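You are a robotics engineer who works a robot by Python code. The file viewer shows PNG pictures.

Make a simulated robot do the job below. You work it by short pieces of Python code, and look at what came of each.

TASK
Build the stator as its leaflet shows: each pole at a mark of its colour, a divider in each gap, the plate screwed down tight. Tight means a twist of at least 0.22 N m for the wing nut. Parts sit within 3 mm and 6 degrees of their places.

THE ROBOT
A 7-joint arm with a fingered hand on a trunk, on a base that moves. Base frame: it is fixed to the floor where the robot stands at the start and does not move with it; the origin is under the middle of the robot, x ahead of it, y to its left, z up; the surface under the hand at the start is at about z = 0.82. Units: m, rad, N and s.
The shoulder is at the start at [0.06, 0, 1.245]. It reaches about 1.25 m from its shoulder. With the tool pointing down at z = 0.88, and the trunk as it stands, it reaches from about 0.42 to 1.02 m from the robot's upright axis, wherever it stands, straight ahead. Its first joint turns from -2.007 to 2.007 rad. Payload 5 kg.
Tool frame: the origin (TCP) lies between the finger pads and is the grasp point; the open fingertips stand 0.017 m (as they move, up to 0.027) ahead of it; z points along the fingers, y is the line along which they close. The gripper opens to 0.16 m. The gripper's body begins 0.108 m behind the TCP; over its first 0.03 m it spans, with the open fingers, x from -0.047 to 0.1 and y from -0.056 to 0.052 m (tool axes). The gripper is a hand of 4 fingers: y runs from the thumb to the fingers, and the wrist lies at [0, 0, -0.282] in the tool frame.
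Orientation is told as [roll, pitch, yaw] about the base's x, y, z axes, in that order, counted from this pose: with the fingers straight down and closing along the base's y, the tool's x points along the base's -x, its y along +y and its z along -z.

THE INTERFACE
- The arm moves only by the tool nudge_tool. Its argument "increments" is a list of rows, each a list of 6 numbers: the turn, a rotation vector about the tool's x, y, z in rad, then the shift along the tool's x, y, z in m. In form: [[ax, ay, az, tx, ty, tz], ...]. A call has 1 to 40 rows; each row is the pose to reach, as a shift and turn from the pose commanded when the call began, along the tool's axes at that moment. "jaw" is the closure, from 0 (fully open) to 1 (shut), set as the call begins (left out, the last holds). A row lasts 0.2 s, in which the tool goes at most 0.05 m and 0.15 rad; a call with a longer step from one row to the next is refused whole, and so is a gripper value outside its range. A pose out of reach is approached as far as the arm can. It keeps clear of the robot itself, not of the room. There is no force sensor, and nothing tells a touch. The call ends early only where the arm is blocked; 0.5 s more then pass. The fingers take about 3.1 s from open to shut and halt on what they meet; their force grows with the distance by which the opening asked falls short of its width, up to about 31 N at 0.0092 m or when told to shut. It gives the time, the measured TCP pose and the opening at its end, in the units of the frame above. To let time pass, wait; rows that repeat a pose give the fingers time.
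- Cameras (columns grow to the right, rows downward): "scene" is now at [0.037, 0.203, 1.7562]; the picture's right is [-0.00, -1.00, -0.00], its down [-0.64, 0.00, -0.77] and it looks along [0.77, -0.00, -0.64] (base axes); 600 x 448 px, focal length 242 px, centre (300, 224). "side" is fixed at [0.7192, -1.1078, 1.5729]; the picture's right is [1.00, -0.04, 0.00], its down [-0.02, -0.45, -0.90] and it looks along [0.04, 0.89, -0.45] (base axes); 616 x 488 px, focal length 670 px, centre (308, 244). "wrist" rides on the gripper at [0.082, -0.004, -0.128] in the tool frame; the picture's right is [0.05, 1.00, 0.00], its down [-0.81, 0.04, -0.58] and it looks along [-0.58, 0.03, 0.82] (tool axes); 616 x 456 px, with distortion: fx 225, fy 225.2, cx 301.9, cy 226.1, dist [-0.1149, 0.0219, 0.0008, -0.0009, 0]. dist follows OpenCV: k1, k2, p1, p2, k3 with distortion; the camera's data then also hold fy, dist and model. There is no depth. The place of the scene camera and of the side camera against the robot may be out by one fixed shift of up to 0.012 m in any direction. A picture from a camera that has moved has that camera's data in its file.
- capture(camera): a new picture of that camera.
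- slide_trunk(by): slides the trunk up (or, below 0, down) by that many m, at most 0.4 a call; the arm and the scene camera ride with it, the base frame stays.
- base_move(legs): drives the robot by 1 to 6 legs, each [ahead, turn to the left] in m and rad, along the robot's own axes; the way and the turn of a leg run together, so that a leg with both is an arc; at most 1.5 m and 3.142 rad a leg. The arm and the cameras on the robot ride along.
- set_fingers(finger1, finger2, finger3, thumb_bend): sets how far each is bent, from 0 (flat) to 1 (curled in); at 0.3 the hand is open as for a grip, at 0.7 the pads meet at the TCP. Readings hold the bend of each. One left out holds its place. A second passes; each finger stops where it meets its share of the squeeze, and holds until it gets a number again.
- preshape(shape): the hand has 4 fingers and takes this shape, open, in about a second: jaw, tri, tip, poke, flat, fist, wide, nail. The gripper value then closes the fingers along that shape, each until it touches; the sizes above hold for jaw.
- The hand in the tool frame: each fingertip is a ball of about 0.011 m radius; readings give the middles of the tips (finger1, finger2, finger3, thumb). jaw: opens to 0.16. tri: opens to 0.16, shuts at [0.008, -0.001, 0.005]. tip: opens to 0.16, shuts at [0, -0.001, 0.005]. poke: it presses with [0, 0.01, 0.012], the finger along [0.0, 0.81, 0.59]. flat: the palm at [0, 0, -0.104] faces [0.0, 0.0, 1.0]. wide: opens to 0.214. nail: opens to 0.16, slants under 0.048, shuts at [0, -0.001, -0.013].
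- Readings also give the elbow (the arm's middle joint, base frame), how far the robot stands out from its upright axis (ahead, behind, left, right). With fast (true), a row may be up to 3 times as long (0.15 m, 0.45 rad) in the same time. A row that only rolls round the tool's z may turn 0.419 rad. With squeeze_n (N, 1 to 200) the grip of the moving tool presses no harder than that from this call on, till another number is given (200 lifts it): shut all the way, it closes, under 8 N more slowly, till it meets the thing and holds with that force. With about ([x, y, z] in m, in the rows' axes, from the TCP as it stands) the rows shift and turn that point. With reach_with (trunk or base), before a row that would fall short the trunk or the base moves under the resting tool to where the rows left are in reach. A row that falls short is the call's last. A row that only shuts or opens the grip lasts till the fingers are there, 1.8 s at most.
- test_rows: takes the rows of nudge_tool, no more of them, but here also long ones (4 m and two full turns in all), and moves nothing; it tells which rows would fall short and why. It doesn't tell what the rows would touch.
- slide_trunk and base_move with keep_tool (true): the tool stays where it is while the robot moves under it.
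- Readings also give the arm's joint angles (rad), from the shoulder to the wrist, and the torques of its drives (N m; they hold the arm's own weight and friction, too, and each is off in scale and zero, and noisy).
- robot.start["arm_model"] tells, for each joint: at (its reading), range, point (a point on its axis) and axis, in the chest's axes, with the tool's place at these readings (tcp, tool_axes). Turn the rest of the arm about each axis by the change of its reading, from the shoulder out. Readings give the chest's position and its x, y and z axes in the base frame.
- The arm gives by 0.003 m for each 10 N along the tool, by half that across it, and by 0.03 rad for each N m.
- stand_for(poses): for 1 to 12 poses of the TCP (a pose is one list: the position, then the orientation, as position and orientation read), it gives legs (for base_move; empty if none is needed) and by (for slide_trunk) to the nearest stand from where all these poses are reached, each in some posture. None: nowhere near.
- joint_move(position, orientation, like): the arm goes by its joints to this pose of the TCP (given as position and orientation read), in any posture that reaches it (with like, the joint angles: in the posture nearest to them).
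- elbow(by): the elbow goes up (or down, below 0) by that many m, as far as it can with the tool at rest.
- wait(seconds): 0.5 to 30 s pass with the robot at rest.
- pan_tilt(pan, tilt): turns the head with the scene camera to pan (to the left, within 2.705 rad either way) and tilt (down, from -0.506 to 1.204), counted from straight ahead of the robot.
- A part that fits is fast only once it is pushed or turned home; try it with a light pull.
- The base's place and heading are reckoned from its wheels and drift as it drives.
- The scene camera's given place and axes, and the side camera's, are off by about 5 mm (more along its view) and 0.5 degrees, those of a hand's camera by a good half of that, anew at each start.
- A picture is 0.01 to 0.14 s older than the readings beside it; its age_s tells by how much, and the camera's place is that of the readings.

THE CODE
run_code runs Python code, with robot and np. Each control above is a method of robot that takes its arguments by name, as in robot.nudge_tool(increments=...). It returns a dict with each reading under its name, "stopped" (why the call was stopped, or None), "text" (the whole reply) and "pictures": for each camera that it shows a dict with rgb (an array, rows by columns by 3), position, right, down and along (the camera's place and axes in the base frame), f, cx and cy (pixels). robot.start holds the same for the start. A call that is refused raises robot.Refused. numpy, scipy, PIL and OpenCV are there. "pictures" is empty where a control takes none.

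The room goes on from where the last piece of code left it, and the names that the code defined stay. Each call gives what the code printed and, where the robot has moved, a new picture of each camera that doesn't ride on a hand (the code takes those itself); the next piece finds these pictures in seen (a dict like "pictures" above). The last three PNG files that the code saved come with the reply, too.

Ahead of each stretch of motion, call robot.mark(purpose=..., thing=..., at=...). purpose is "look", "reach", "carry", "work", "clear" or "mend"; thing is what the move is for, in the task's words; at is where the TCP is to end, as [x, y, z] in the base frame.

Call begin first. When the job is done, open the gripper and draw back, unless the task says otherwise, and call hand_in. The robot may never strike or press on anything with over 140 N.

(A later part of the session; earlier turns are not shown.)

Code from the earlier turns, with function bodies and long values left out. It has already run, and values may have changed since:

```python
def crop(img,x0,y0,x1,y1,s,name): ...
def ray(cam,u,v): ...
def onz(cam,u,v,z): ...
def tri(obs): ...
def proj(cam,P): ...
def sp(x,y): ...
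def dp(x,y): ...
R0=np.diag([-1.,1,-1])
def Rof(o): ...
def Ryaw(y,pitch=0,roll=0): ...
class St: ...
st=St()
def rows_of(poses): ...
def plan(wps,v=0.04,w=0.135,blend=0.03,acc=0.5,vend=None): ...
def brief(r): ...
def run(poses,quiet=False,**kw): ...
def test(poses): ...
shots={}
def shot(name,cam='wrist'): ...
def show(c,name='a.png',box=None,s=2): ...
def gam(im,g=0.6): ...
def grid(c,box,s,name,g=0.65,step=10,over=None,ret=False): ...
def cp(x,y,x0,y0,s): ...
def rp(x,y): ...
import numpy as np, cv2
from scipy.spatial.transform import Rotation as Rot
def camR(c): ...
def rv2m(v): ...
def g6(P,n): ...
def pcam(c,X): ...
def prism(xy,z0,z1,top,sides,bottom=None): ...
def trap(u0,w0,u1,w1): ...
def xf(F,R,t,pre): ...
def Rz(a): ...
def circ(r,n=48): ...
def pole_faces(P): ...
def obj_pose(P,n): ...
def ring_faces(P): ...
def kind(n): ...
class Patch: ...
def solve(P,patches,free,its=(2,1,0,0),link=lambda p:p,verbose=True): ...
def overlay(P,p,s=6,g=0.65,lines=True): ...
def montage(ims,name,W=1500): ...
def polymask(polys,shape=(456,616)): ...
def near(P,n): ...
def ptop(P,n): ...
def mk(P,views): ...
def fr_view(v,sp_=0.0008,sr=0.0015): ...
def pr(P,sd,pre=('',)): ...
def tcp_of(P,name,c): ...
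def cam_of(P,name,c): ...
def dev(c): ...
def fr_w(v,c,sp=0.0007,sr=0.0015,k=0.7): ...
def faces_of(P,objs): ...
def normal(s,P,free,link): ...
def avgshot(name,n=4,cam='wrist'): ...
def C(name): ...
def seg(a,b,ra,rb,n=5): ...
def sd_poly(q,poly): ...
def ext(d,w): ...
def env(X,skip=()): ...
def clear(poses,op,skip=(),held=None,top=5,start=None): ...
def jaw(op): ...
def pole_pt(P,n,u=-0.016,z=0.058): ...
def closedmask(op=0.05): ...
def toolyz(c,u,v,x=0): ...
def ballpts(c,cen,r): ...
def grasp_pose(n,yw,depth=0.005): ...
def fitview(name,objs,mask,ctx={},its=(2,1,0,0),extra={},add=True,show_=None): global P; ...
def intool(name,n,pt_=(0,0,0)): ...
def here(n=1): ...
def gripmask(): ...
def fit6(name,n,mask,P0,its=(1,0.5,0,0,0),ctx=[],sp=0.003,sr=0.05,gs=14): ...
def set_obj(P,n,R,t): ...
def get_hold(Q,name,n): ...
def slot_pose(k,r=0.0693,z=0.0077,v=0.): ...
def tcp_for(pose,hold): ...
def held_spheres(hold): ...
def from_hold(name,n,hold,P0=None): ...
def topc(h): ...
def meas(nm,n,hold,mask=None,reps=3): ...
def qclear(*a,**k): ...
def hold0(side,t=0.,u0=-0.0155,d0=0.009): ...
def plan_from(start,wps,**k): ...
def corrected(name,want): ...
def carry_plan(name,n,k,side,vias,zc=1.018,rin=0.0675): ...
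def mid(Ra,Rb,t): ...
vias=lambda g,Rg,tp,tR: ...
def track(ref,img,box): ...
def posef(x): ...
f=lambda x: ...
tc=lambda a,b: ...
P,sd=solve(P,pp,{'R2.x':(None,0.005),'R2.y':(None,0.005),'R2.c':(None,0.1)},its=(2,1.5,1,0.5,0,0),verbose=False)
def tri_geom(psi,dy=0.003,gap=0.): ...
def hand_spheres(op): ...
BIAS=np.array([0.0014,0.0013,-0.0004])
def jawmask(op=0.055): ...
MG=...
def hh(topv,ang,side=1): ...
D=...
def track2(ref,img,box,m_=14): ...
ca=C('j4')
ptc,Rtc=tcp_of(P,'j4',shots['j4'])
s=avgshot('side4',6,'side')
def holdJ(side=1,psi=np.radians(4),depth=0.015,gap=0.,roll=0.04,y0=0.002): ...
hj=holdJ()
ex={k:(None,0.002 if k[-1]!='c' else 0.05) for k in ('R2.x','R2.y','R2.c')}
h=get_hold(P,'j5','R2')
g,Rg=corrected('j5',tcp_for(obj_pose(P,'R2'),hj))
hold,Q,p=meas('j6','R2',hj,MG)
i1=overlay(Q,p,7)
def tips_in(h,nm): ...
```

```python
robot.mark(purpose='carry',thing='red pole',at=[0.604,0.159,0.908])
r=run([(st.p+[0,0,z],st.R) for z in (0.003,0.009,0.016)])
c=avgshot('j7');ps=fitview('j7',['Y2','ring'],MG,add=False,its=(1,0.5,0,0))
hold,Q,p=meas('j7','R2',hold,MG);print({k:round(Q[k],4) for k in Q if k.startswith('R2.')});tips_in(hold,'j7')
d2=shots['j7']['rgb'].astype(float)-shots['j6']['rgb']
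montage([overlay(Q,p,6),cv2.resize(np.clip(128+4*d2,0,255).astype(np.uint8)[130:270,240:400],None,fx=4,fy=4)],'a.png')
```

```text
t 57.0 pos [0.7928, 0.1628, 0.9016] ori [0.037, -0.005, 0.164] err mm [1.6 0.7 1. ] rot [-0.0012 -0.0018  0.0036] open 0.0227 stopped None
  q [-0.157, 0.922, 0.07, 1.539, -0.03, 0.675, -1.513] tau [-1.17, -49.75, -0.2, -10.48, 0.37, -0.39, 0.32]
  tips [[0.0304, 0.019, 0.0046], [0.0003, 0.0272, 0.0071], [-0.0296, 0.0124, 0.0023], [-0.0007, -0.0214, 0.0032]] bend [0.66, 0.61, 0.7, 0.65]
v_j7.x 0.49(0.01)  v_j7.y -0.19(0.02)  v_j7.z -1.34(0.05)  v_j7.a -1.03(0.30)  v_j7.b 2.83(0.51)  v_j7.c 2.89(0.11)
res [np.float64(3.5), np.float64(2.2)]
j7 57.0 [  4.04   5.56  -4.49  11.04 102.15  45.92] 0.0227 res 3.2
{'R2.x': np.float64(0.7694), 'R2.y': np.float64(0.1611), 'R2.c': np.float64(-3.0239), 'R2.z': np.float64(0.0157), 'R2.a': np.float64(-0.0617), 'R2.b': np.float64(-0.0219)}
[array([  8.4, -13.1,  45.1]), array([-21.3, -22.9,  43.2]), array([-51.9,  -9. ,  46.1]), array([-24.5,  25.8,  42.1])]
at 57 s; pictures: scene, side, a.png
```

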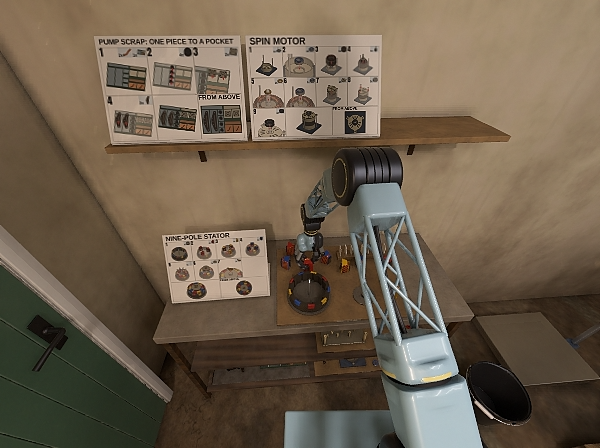

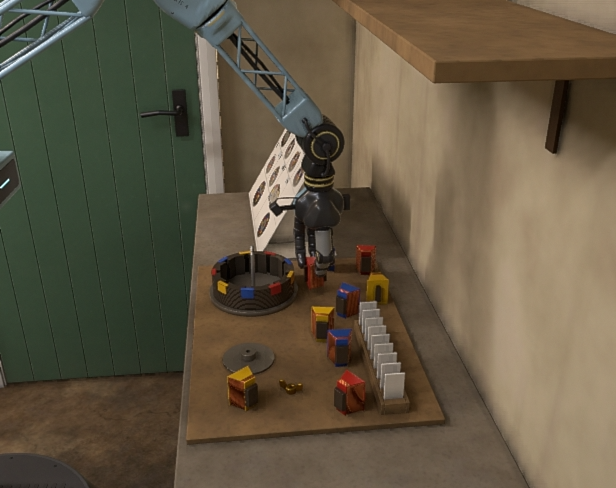

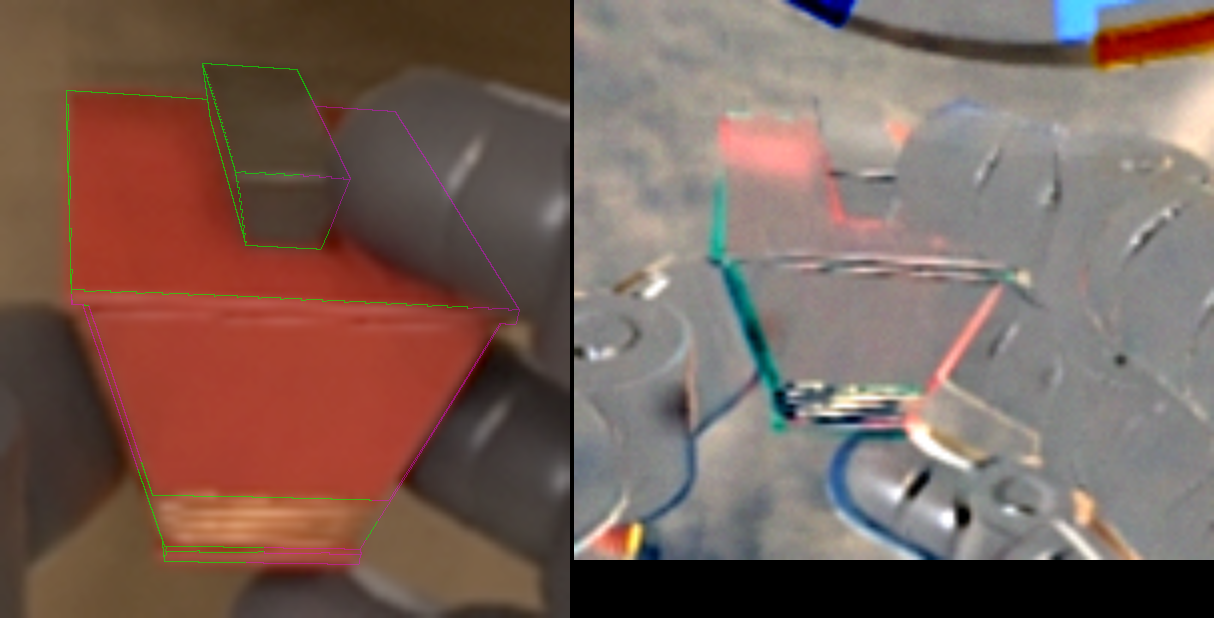

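```python
hp=(hold[0],hold[1]+[0,0,0.0015])
BIAS=np.array([0.0018,0.0008,-0.0004])
tp,tR=tcp_for(slot_pose(0,0.0685,P['r.h']+0.026),hp);tp=tp-BIAS
pl=plan([(st.p+[0,0,0.07],st.R),([0.75,0.162,1.025],mid(st.R,tR,0.5)),([tp[0]+0.015,tp[1],1.025],tR),([tp[0],tp[1],1.0],tR,0.025),(tp,tR)],v=0.036,blend=0.05,acc=0.3)
m=clear(pl,0.012,skip=['R2','board'],held=held_spheres(hp));print(tp,Rot.from_matrix(tR@R0).as_euler('xyz'))
if m>0.004:
    r=run(pl)
    c=avgshot('k1');grid(c,(170,90,450,300),5,'a.png',step=0,g=0.55)
    ps=fitview('k1',['ring'],MG&polymask([[(268,140),(330,140),(350,200),(330,240),(280,240)]]),add=False,its=(1.5,1,0.5,0,0))
    hold,Q,p=meas('k1','R2',hp,MG);tips_in(hold,'k1');montage([overlay(Q,p,6),overlay(P,ps[0],4)],'b.png')
```

```text
clear: f1-ring 9.9@0, f3-stud 10.2@11, held-stud 20.2@8, held-ring 21.2@1, f2-stud 36.1@11 | rows 12
[0.6046 0.1537 0.9674] [0.1023 0.011  0.1157]
t 59.8 pos [0.6057, 0.1534, 0.9671] ori [0.101, 0.008, 0.117] err mm [ 1.1 -0.3 -0.3] rot [-0.001  -0.0032  0.0013] open 0.0218 stopped None
  q [-0.11, 0.595, 0.138, 2.07, 0.054, 0.478, -1.511] tau [-2.22, -38.56, 0.33, -7.4, 0.62, -0.17, 0.31]
  tips [[0.0304, 0.019, 0.0046], [0.0003, 0.0272, 0.0071], [-0.0299, 0.0139, 0.0044], [0.0, -0.0215, 0.0048]] bend [0.66, 0.62, 0.69, 0.65]
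v_k1.x 0.81(0.08)  v_k1.y 0.05(0.10)  v_k1.z 0.02(0.14)  v_k1.a 1.53(1.13)  v_k1.b 0.10(0.93)  v_k1.c 0.17(0.67)
res [np.float64(2.4)]
k1 59.8 [ 3.54  4.46 -2.76  5.58 79.82 60.07] 0.0218 res 3.3
[array([  9.1, -13.4,  46.5]), array([-20.5, -23.6,  44.5]), array([-51.4, -12. ,  46. ]), array([-23.7,  25. ,  42.9])]
at 60 s; pictures: scene, side, a.png, b.png
```

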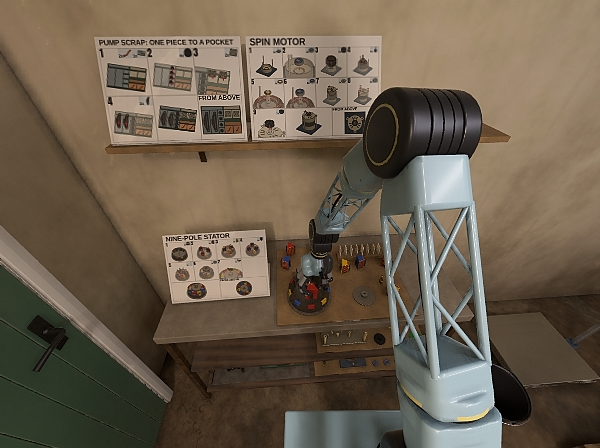

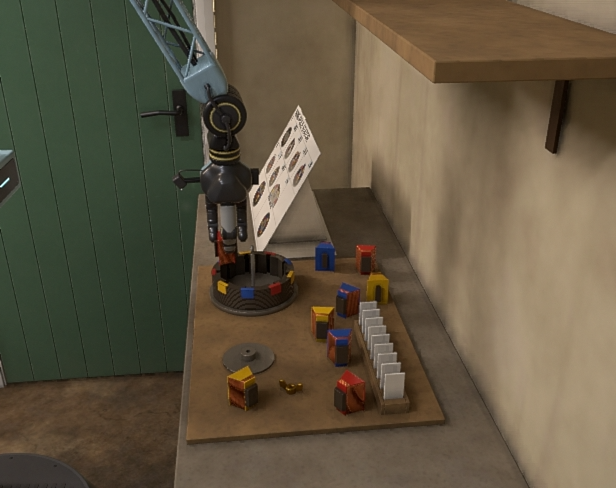

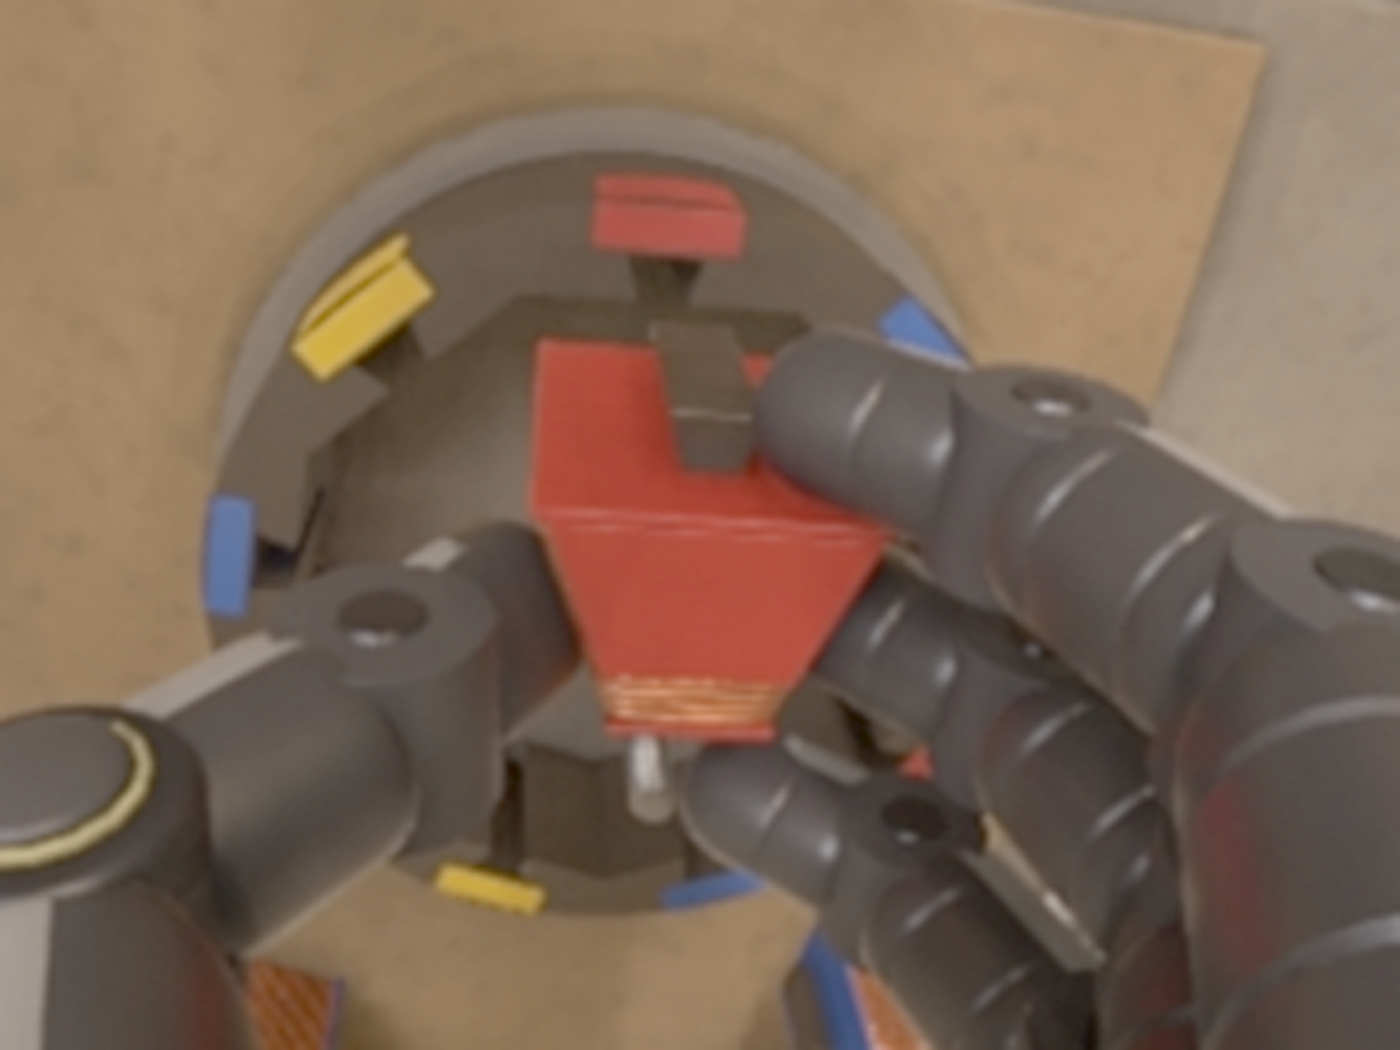

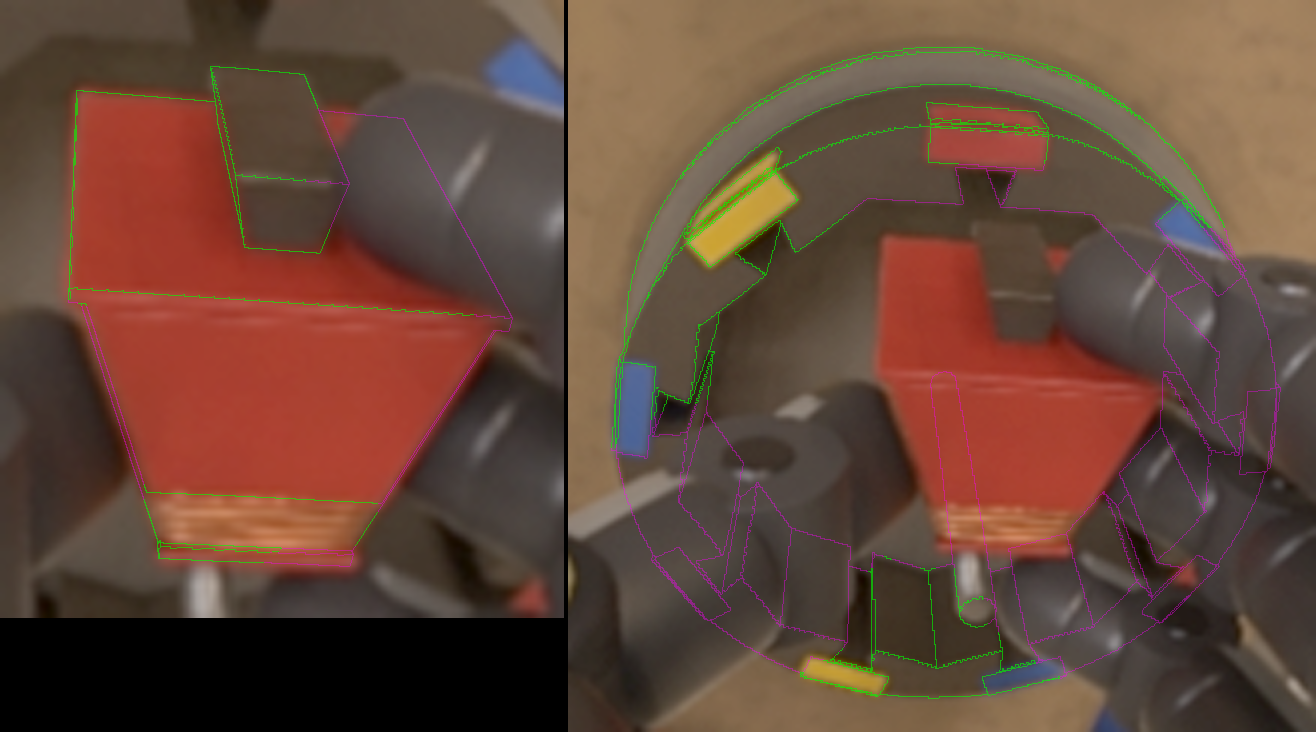

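```python
SEATED=[]
def inslot(Q,n,k):
    Rs,ts=slot_pose(k,0,0);R,t=obj_pose(Q,n);M=Rs.T@R;kb=Rs.T@(R@np.array([0.004,0,P['p.kz0']])+t-ts)
    print('slot %d: back r %.2f  v %.2f  key above ring %.2f  bottom above seat %.2f | lean out %.1f lean v %.1f yaw %.1f mrad'%(k,kb[0]*1e3-4,kb[1]*1e3,(kb[2]-P['r.h'])*1e3,(kb[2]-P['p.kz0']-P['r.hf'])*1e3,M[0,2]*1e3,M[1,2]*1e3,M[1,0]*1e3));return kb
def relfit(name,n,k,hp,mask=None,show_='a.png',others=[]):
    global P
    mask=MG if mask is None else mask
    c=shots[name];f_=fr_w(name,c);P.update({a:b[0] for a,b in f_.items()})
    Q=from_hold(name,n,hp);ctx=[]
    for i in range(2): Q,sd,p=fit6(name,n,mask,Q,its=(0.5,0,0) if i else (1.5,1,0.5,0,0))
    h=get_hold(Q,name,n)
    for its in ((2,1.5,1),(0.5,0,0)):
        P=from_hold(name,n,h);ps=[Patch(P,name,c,['ring'],ctx=[n]+SEATED,mask=mask,ss=4,gs=16)]+[Patch(P,name,c,[o],ctx=[n,'ring']+[s for s in SEATED if s!=o],mask=mask,ss=4) for o in others]
        P,sd=solve(P,ps,{a:(b[0],b[1]*1.5) for a,b in f_.items()},its=its,verbose=False)
    P=from_hold(name,n,h);pr(P,sd)
    print(name,c['rd']['time_s'],'hold',np.round(np.r_[topc(h),h[0][0,2],h[0][1,2],h[0][0,1]]*1e3,2),'res',round(p.sc,1),round(ps[0].sc,1));tips_in(h,name);inslot(P,n,k)
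    if show_: montage([overlay(P,p,6),overlay(P,ps[0],3)],show_)
    return h
hold=relfit('k1','R2',0,hold)
def aim(name,hold,k,r,zkey,dt,v=0.):
    hp=(hold[0],hold[1]+[0,0,0.0006*dt]);return corrected(name,tcp_for(slot_pose(k,r,P['r.h']-P['p.kz0']+zkey,v),hp)),hp
(g,Rg),hp=aim('k1',hold,0,0.0685,0.003,1.3);print(g-st.p,Rot.from_matrix(Rg@st.R.T).as_rotvec())
pl=[(np.r_[g[:2],st.p[2]+(g[2]-st.p[2])*t],Rg) for t in (0.2,0.55,0.85,1)]
r=run(pl);c=avgshot('k2');hold=relfit('k2','R2',0,hp,show_='b.png')
```

```text
v_k1.x 0.72(0.07)  v_k1.y 0.08(0.10)  v_k1.z -0.03(0.13)  v_k1.a 1.08(1.12)  v_k1.b -0.47(0.85)  v_k1.c 0.62(0.71)
k1 59.8 hold [ 3.58  4.44 -2.77  6.24 80.55 60.94] res 3.3 2.5
[array([  9. , -13.4,  46.5]), array([-20.5, -23.6,  44.5]), array([-51.5, -12. ,  45.9]), array([-23.8,  25. ,  42.9])]
slot 0: back r 69.35  v 0.44  key above ring 36.83  bottom above seat 75.06 | lean out -5.3 lean v 22.5 yaw -14.5 mrad
[ 0.0006  0.0017 -0.0328] [-0.022  -0.007   0.0146]
t 60.9 pos [0.6061, 0.1565, 0.9341] ori [0.084, 0.011, 0.126] err mm [ 0.9  1.1 -0.5] rot [ 0.0038  0.0047 -0.0041] open 0.0222 stopped None
  q [-0.14, 0.653, 0.119, 2.065, 0.028, 0.429, -1.489] tau [-1.18, -39.09, -0.25, -6.49, 0.57, -0.41, 0.18]
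  tips [[0.0304, 0.019, 0.0046], [0.0003, 0.0272, 0.0071], [-0.0299, 0.0139, 0.0044], [0.0, -0.0215, 0.0048]] bend [0.66, 0.62, 0.69, 0.65]
v_k2.x -0.33(0.04)  v_k2.y 0.88(0.04)  v_k2.z 0.38(0.11)  v_k2.a 2.50(0.77)  v_k2.b 5.67(0.75)  v_k2.c -4.25(0.60)
k2 60.9 hold [ 3.59  4.6  -3.46 45.16 86.79 59.39] res 3.7 2.3
[array([  9.2, -13.4,  47. ]), array([-20.2, -23.6,  43.8]), array([-51.2, -11.9,  44. ]), array([-23.3,  25.1,  41.9])]
slot 0: back r 68.05  v -0.90  key above ring 4.19  bottom above seat 42.42 | lean out 33.2 lean v -2.3 yaw -3.2 mrad
at 61 s; pictures: scene, side, a.png, b.png
```

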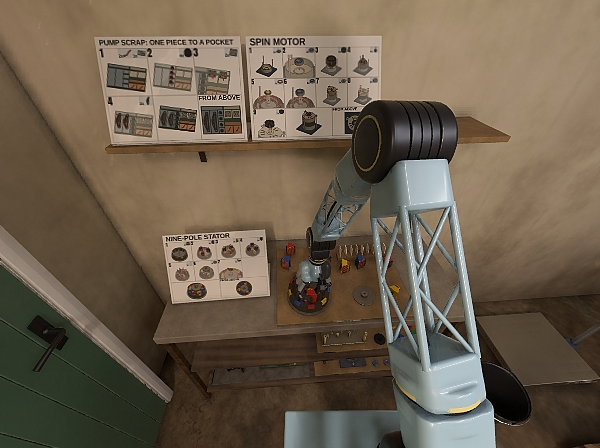

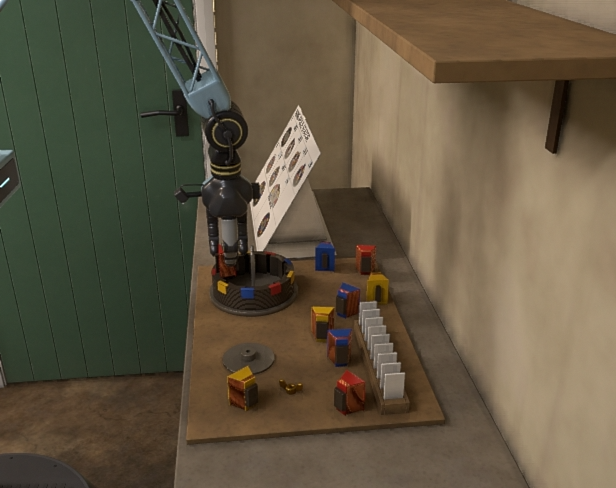

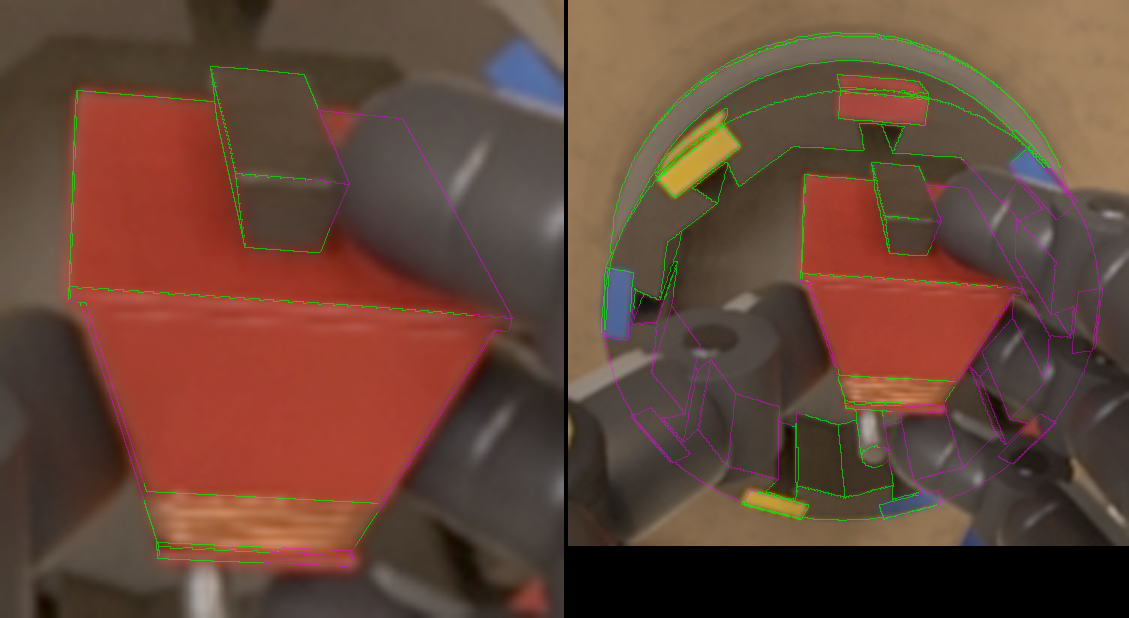

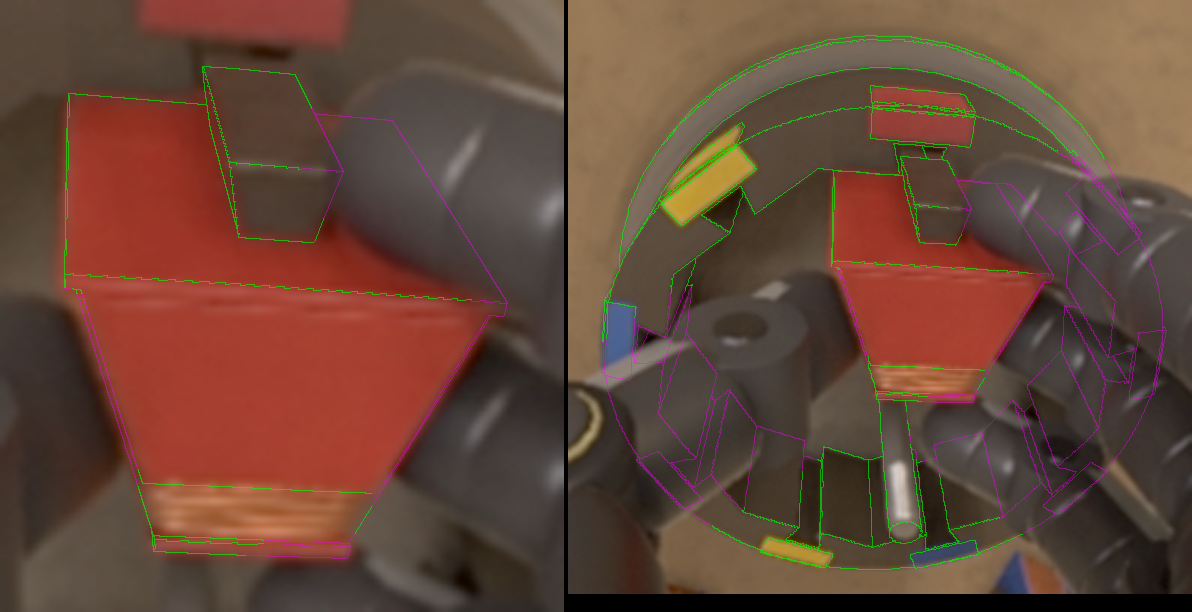

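```python
def relfit(name,n,k,hp,mask=None,show_='a.png',others=[],sr=0.03,n_it=2):
    global P
    mask=MG if mask is None else mask
    c=shots[name];f_=fr_w(name,c);P.update({a:b[0] for a,b in f_.items()});h=hp
    def view(h,its):
        global P
        P=from_hold(name,n,h);ps=[Patch(P,name,c,['ring'],ctx=[n]+SEATED,mask=mask,ss=4,gs=16)]+[Patch(P,name,c,[o],ctx=[n,'ring']+[s for s in SEATED if s!=o],mask=mask,ss=4) for o in others]
        P,sd=solve(P,ps,{a:(b[0],b[1]*1.5) for a,b in f_.items()},its=its,verbose=False);return sd,ps
    sd,ps=view(h,(2,1.5,1))
    for j in range(n_it):
        Q=from_hold(name,n,h);Qp=from_hold(name,n,hp)
        p=Patch(Q,name,c,[n],ctx=['ring']+SEATED,mask=mask,ss=6,gs=14)
        Q,sq=solve(Q,[p],{n+'.'+a:(Qp[n+'.'+a],0.003 if a in 'xyz' else sr) for a in 'xyzabc'},its=(0.5,0,0) if j else (1.5,1,1,0.5,0),verbose=False)
        h=get_hold(Q,name,n);sd,ps=view(h,(0.5,0))
    P=from_hold(name,n,h);pr(P,sd)
    print(name,c['rd']['time_s'],'hold',np.round(np.r_[topc(h),h[0][0,2],h[0][1,2],h[0][0,1]]*1e3,2),'res',round(p.sc,1),round(ps[0].sc,1));tips_in(h,name);inslot(P,n,k)
    if show_: montage([overlay(P,p,7),overlay(P,p,7,g=0.45,lines=False),overlay(P,ps[0],3)],show_)
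    return h
hold=relfit('k2','R2',0,hp)
```

```text
v_k2.x -0.35(0.04)  v_k2.y 0.88(0.04)  v_k2.z 0.41(0.11)  v_k2.a 2.89(0.76)  v_k2.b 5.55(0.75)  v_k2.c -4.18(0.60)
k2 60.9 hold [ 4.17  4.64 -4.08 17.33 81.25 51.57] res 3.4 2.3
[array([  8.4, -13.6,  45.5]), array([-21.2, -23.6,  43.2]), array([-52.1, -11.7,  44.2]), array([-24. ,  25.1,  41.5])]
slot 0: back r 69.82  v -0.87  key above ring 5.45  bottom above seat 43.68 | lean out 5.3 lean v 2.1 yaw 4.6 mrad
at 61 s; pictures: a.png
```

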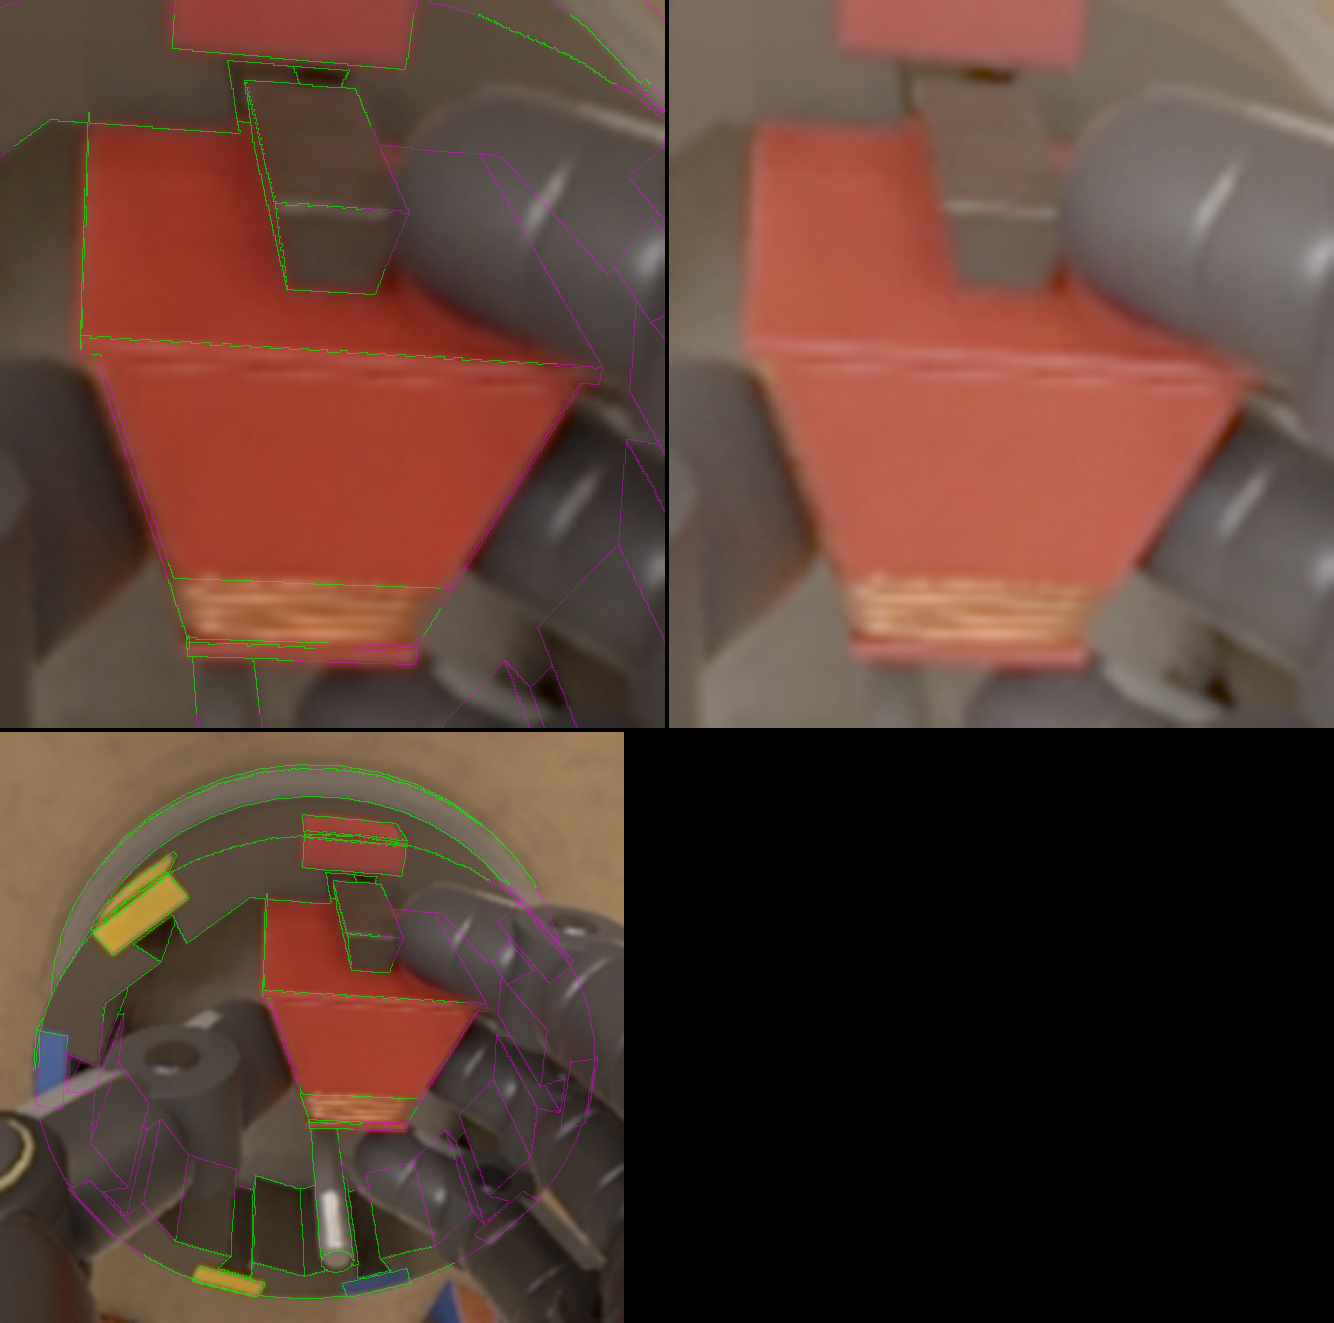

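```python
hp=hh(np.array([3.7,4.55,-2.9])/1e3,np.array([12,81,55])/1e3);P=from_hold('k2','R2',hp);inslot(P,'R2',0)
(g,Rg),hp=aim('k2',hp,0,0.0694,-0.005,0.8);print(g-st.p,Rot.from_matrix(Rg@st.R.T).as_rotvec())
Rs,_=slot_pose(0);kb=inslot(P,'R2',0);dxy=Rs@np.array([0.0734-kb[0],-kb[1],0]);print(dxy)
pl=[(st.p+dxy+[0,0,z],st.R) for z in (-0.001,-0.003,-0.006,-0.009)]
r=run(pl);c=avgshot('k3');hold=relfit('k3','R2',0,hp)
```

```text
slot 0: back r 69.59  v -0.98  key above ring 4.39  bottom above seat 42.61 | lean out -0.1 lean v 2.4 yaw 1.3 mrad
[ 0.0003 -0.0009 -0.0089] [-0.0024 -0.0003 -0.0013]
slot 0: back r 69.59  v -0.98  key above ring 4.39  bottom above seat 42.61 | lean out -0.1 lean v 2.4 yaw 1.3 mrad
[ 0.0003 -0.001   0.    ]
t 62.1 pos [0.6065, 0.1551, 0.926] ori [0.084, 0.011, 0.126] err mm [1.  0.7 0.4] rot [ 0.0038  0.0047 -0.0041] open 0.0221 stopped None
  q [-0.136, 0.67, 0.119, 2.059, 0.026, 0.415, -1.491] tau [-1.42, -39.24, -0.93, -6.11, 0.51, -0.29, 0.37]
  tips [[0.0299, 0.0192, 0.0057], [0.0003, 0.0272, 0.0071], [-0.0299, 0.0139, 0.0044], [0.0, -0.0215, 0.0048]] bend [0.66, 0.62, 0.69, 0.65]
v_k3.x 1.18(0.03)  v_k3.y 0.47(0.04)  v_k3.z 0.35(0.10)  v_k3.a 4.45(0.74)  v_k3.b 6.20(0.70)  v_k3.c -4.80(0.56)
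k3 62.1 hold [ 4.04  4.36 -3.94 28.73 68.35 51.75] res 3.4 2.3
[array([  8.2, -14.1,  44.7]), array([-20.9, -23.7,  43. ]), array([-51.8, -11.8,  43.9]), array([-23.7,  25. ,  41.9])]
slot 0: back r 67.55  v 0.23  key above ring -3.98  bottom above seat 34.25 | lean out 15.4 lean v 17.3 yaw 3.3 mrad
at 62 s; pictures: scene, side, a.png
```

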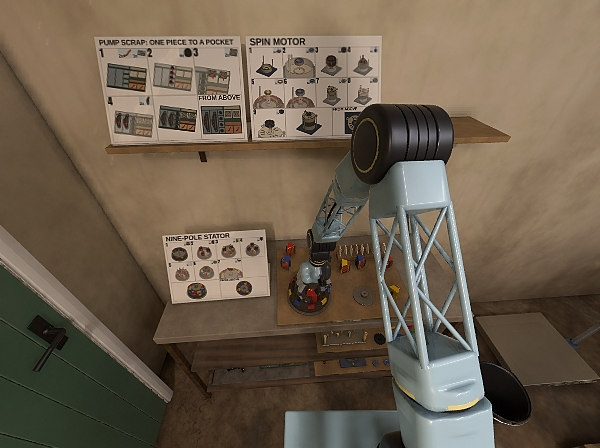

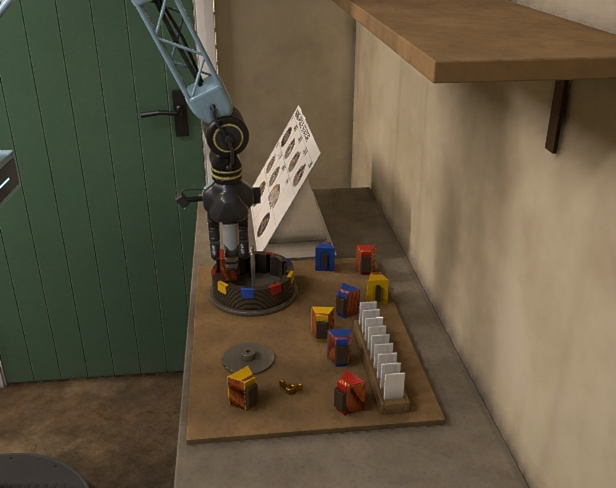

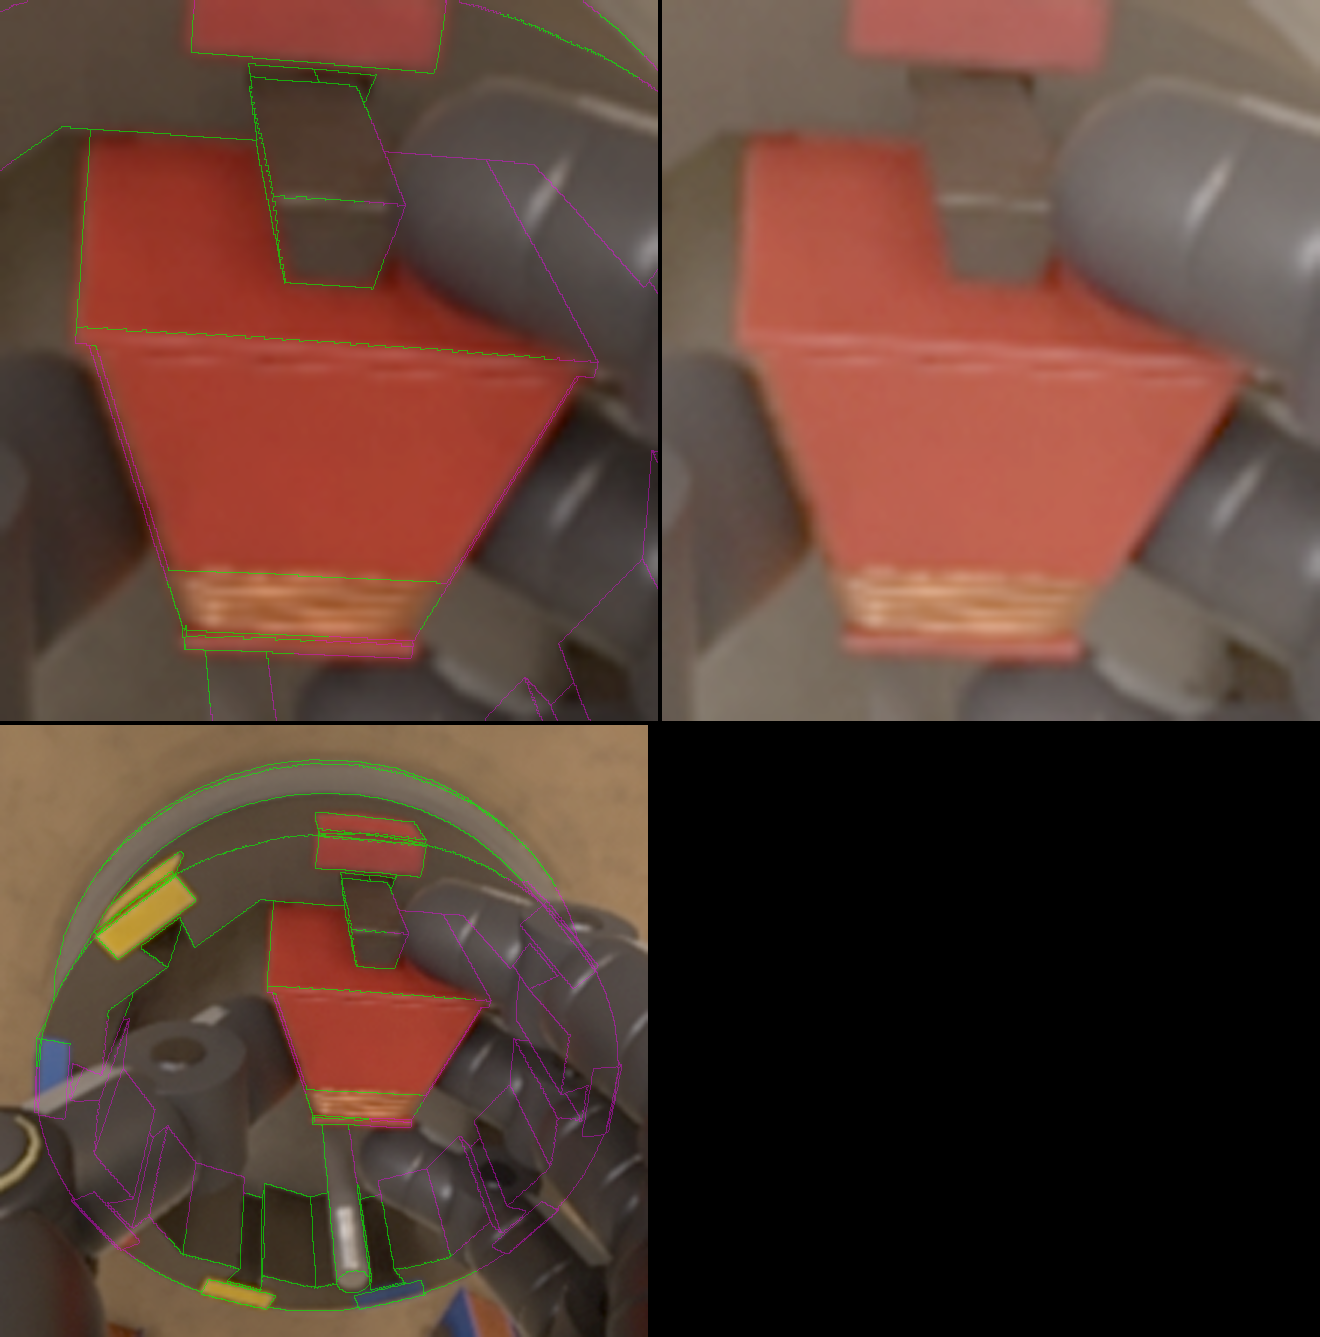

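```python
Rs,_=slot_pose(0);dxy=Rs@np.array([0.0012,-0.0002,0])
pl=[(st.p+dxy*min(1,-z/0.005)+[0,0,z],st.R) for z in (-0.003,-0.008,-0.013,-0.016)]
r=run(pl);c=avgshot('k4');hold=relfit('k4','R2',0,hold,show_='a.png')
```

```text
t 63.2 pos [0.6055, 0.1542, 0.9087] ori [0.084, 0.011, 0.126] err mm [ 1.2 -0.3 -0.9] rot [ 0.0038  0.0047 -0.0041] open 0.0208 stopped None
  q [-0.136, 0.702, 0.119, 2.061, 0.021, 0.384, -1.489] tau [-1.0, -39.42, 0.1, -5.82, 0.42, -0.42, 0.3]
  tips [[0.0299, 0.0192, 0.0057], [0.0003, 0.0272, 0.0071], [-0.0297, 0.0163, 0.0057], [-0.0002, -0.0224, 0.0041]] bend [0.66, 0.62, 0.68, 0.65]
v_k4.x 0.61(0.03)  v_k4.y 0.10(0.03)  v_k4.z -1.31(0.09)  v_k4.a 3.90(0.70)  v_k4.b 5.71(0.62)  v_k4.c -4.11(0.53)
k4 63.2 hold [ 4.34  3.98 -3.75 41.74 54.05 53.44] res 3.5 2.2
[array([  8. , -14.3,  45. ]), array([-21.1, -23.9,  42.8]), array([-51.6, -14.6,  42.3]), array([-24.2,  25.7,  43.1])]
slot 0: back r 69.10  v 0.10  key above ring -22.12  bottom above seat 16.10 | lean out 28.0 lean v 31.7 yaw 1.5 mrad
at 63 s; pictures: scene, side, a.png
```

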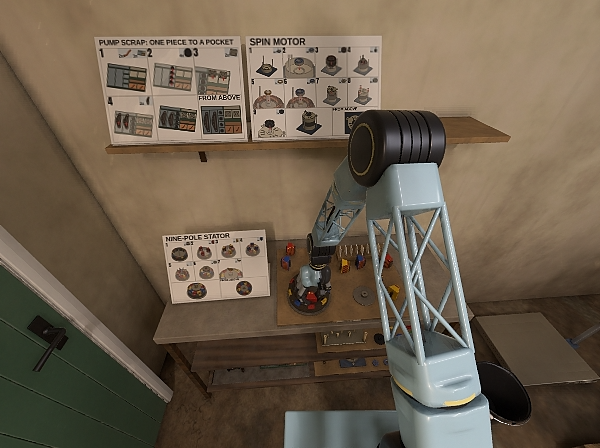

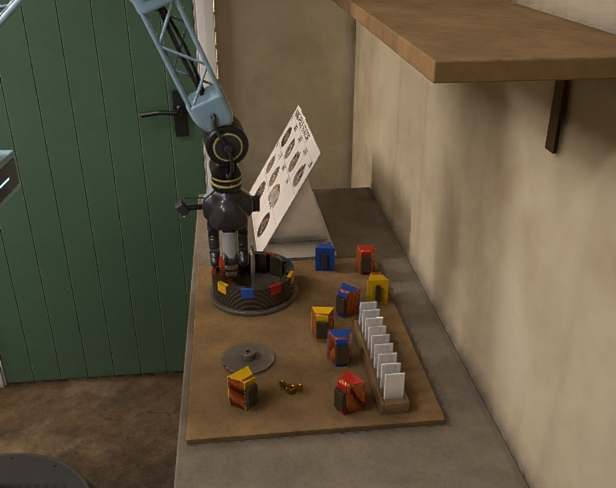

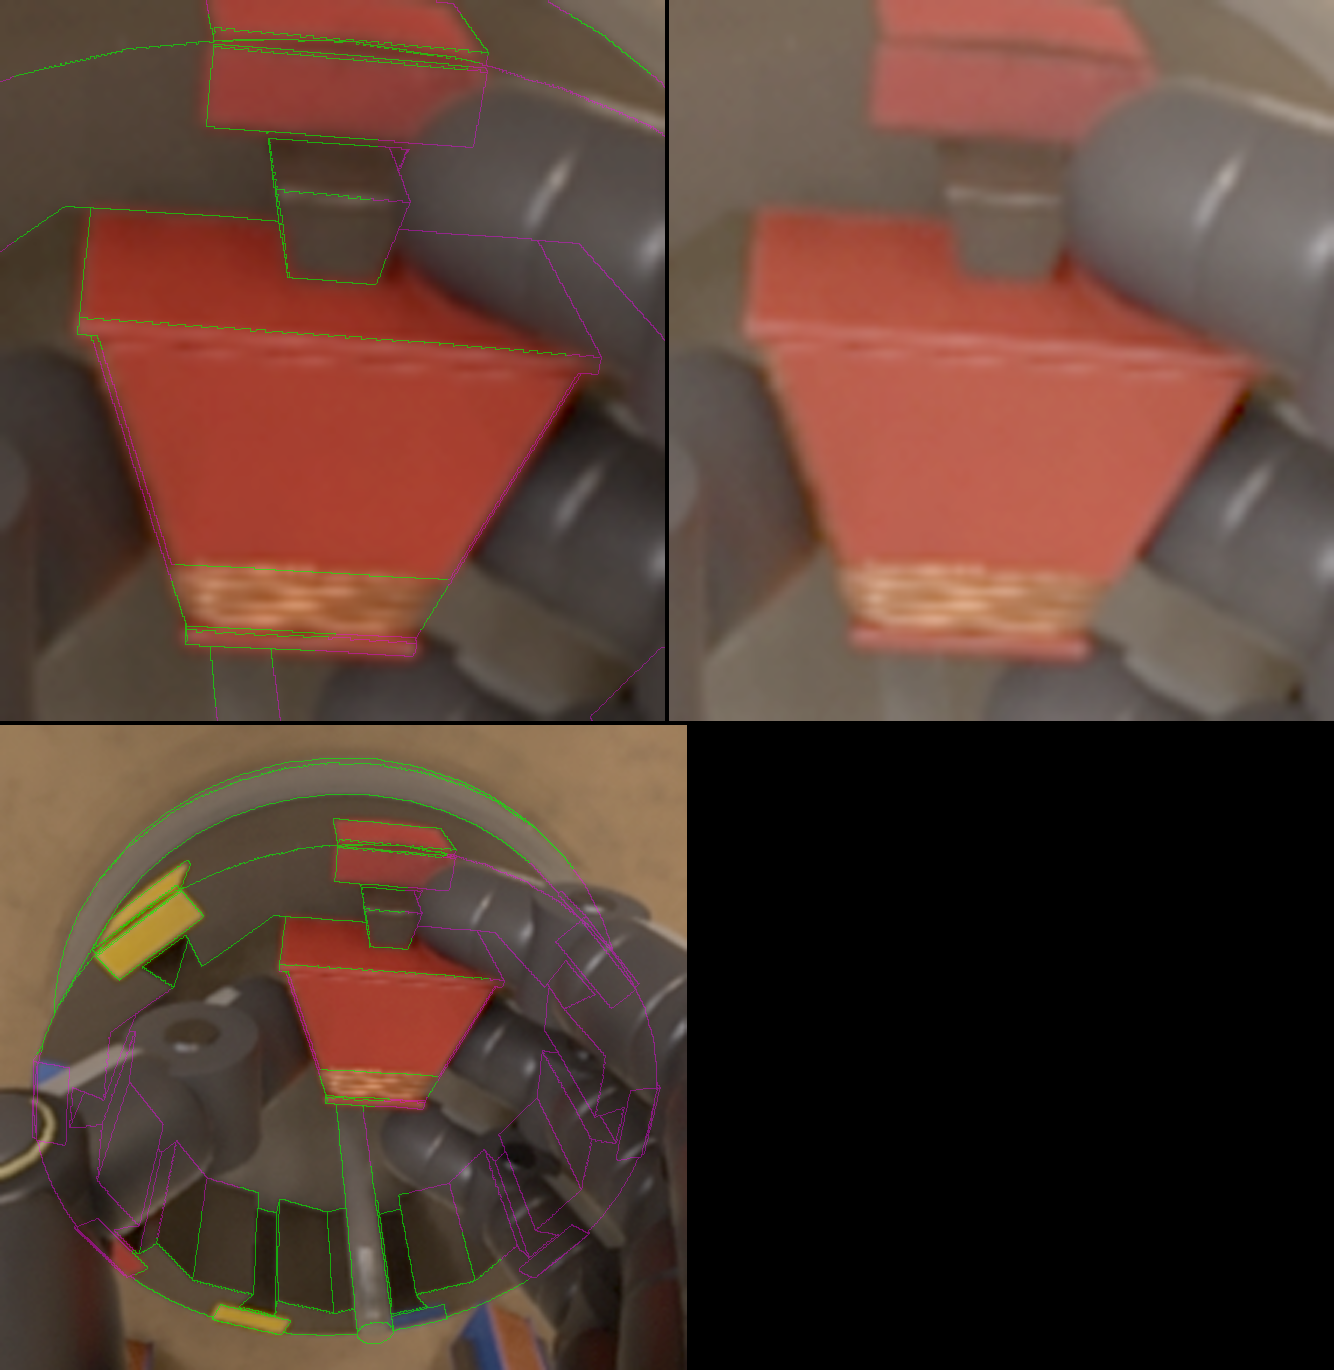

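```python
robot.mark(purpose='clear',thing='red pole',at=[float(a) for a in st.p+[0,0,0.012]])
r=run(here(2)+[(st.p+[0,0,z],st.R) for z in (0.003,0.012)],jaw=jaw(0.054))
c=avgshot('k5')
def seatcheck(name,n,k,mask,z0=0.,show_='a.png'):
    global P
    R_,t_=slot_pose(k,0.0695,P['r.hf']+z0);set_obj(P,n,R_,t_)
    ps=fitview(name,['ring'],mask,ctx={'ring':[n]+SEATED},add=False,its=(2,1,0.5,0))
    p=Patch(P,name,shots[name],[n],ctx=['ring']+SEATED,mask=mask,ss=6,gs=14)
    P,sq=solve(P,[p],{n+'.'+a:(None,{'x':0.001,'y':0.001,'z':0.01}.get(a,0.015)) for a in 'xyzabc'},its=(2,1.5,1,0.5,0,0),verbose=False);inslot(P,n,k)
    montage([overlay(P,p,7),overlay(P,ps[0],3)],show_)
seatcheck('k5','R2',0,jawmask(0.054))
```

```text
t 65.7 pos [0.6058, 0.1555, 0.9207] ori [0.084, 0.011, 0.126] err mm [ 1.5  1.  -0.9] rot [ 0.0038  0.0047 -0.0041] open 0.0533 stopped None
  q [-0.134, 0.679, 0.122, 2.065, 0.021, 0.403, -1.485] tau [-1.12, -37.15, 0.02, -6.0, 0.36, -0.28, 0.31]
  tips [[0.0297, 0.0371, 0.0057], [0.0001, 0.0387, 0.0076], [-0.0299, 0.0369, 0.0059], [-0.0004, -0.0394, 0.0034]] bend [0.57, 0.56, 0.57, 0.57]
v_k5.x 0.11(0.03)  v_k5.y 0.88(0.03)  v_k5.z -0.87(0.09)  v_k5.a 3.96(0.72)  v_k5.b 5.32(0.62)  v_k5.c -4.54(0.52)
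res [np.float64(2.3)]
slot 0: back r 69.13  v 0.09  key above ring -35.98  bottom above seat 2.25 | lean out 9.2 lean v -11.6 yaw -13.4 mrad
at 66 s; pictures: scene, side, a.png
```

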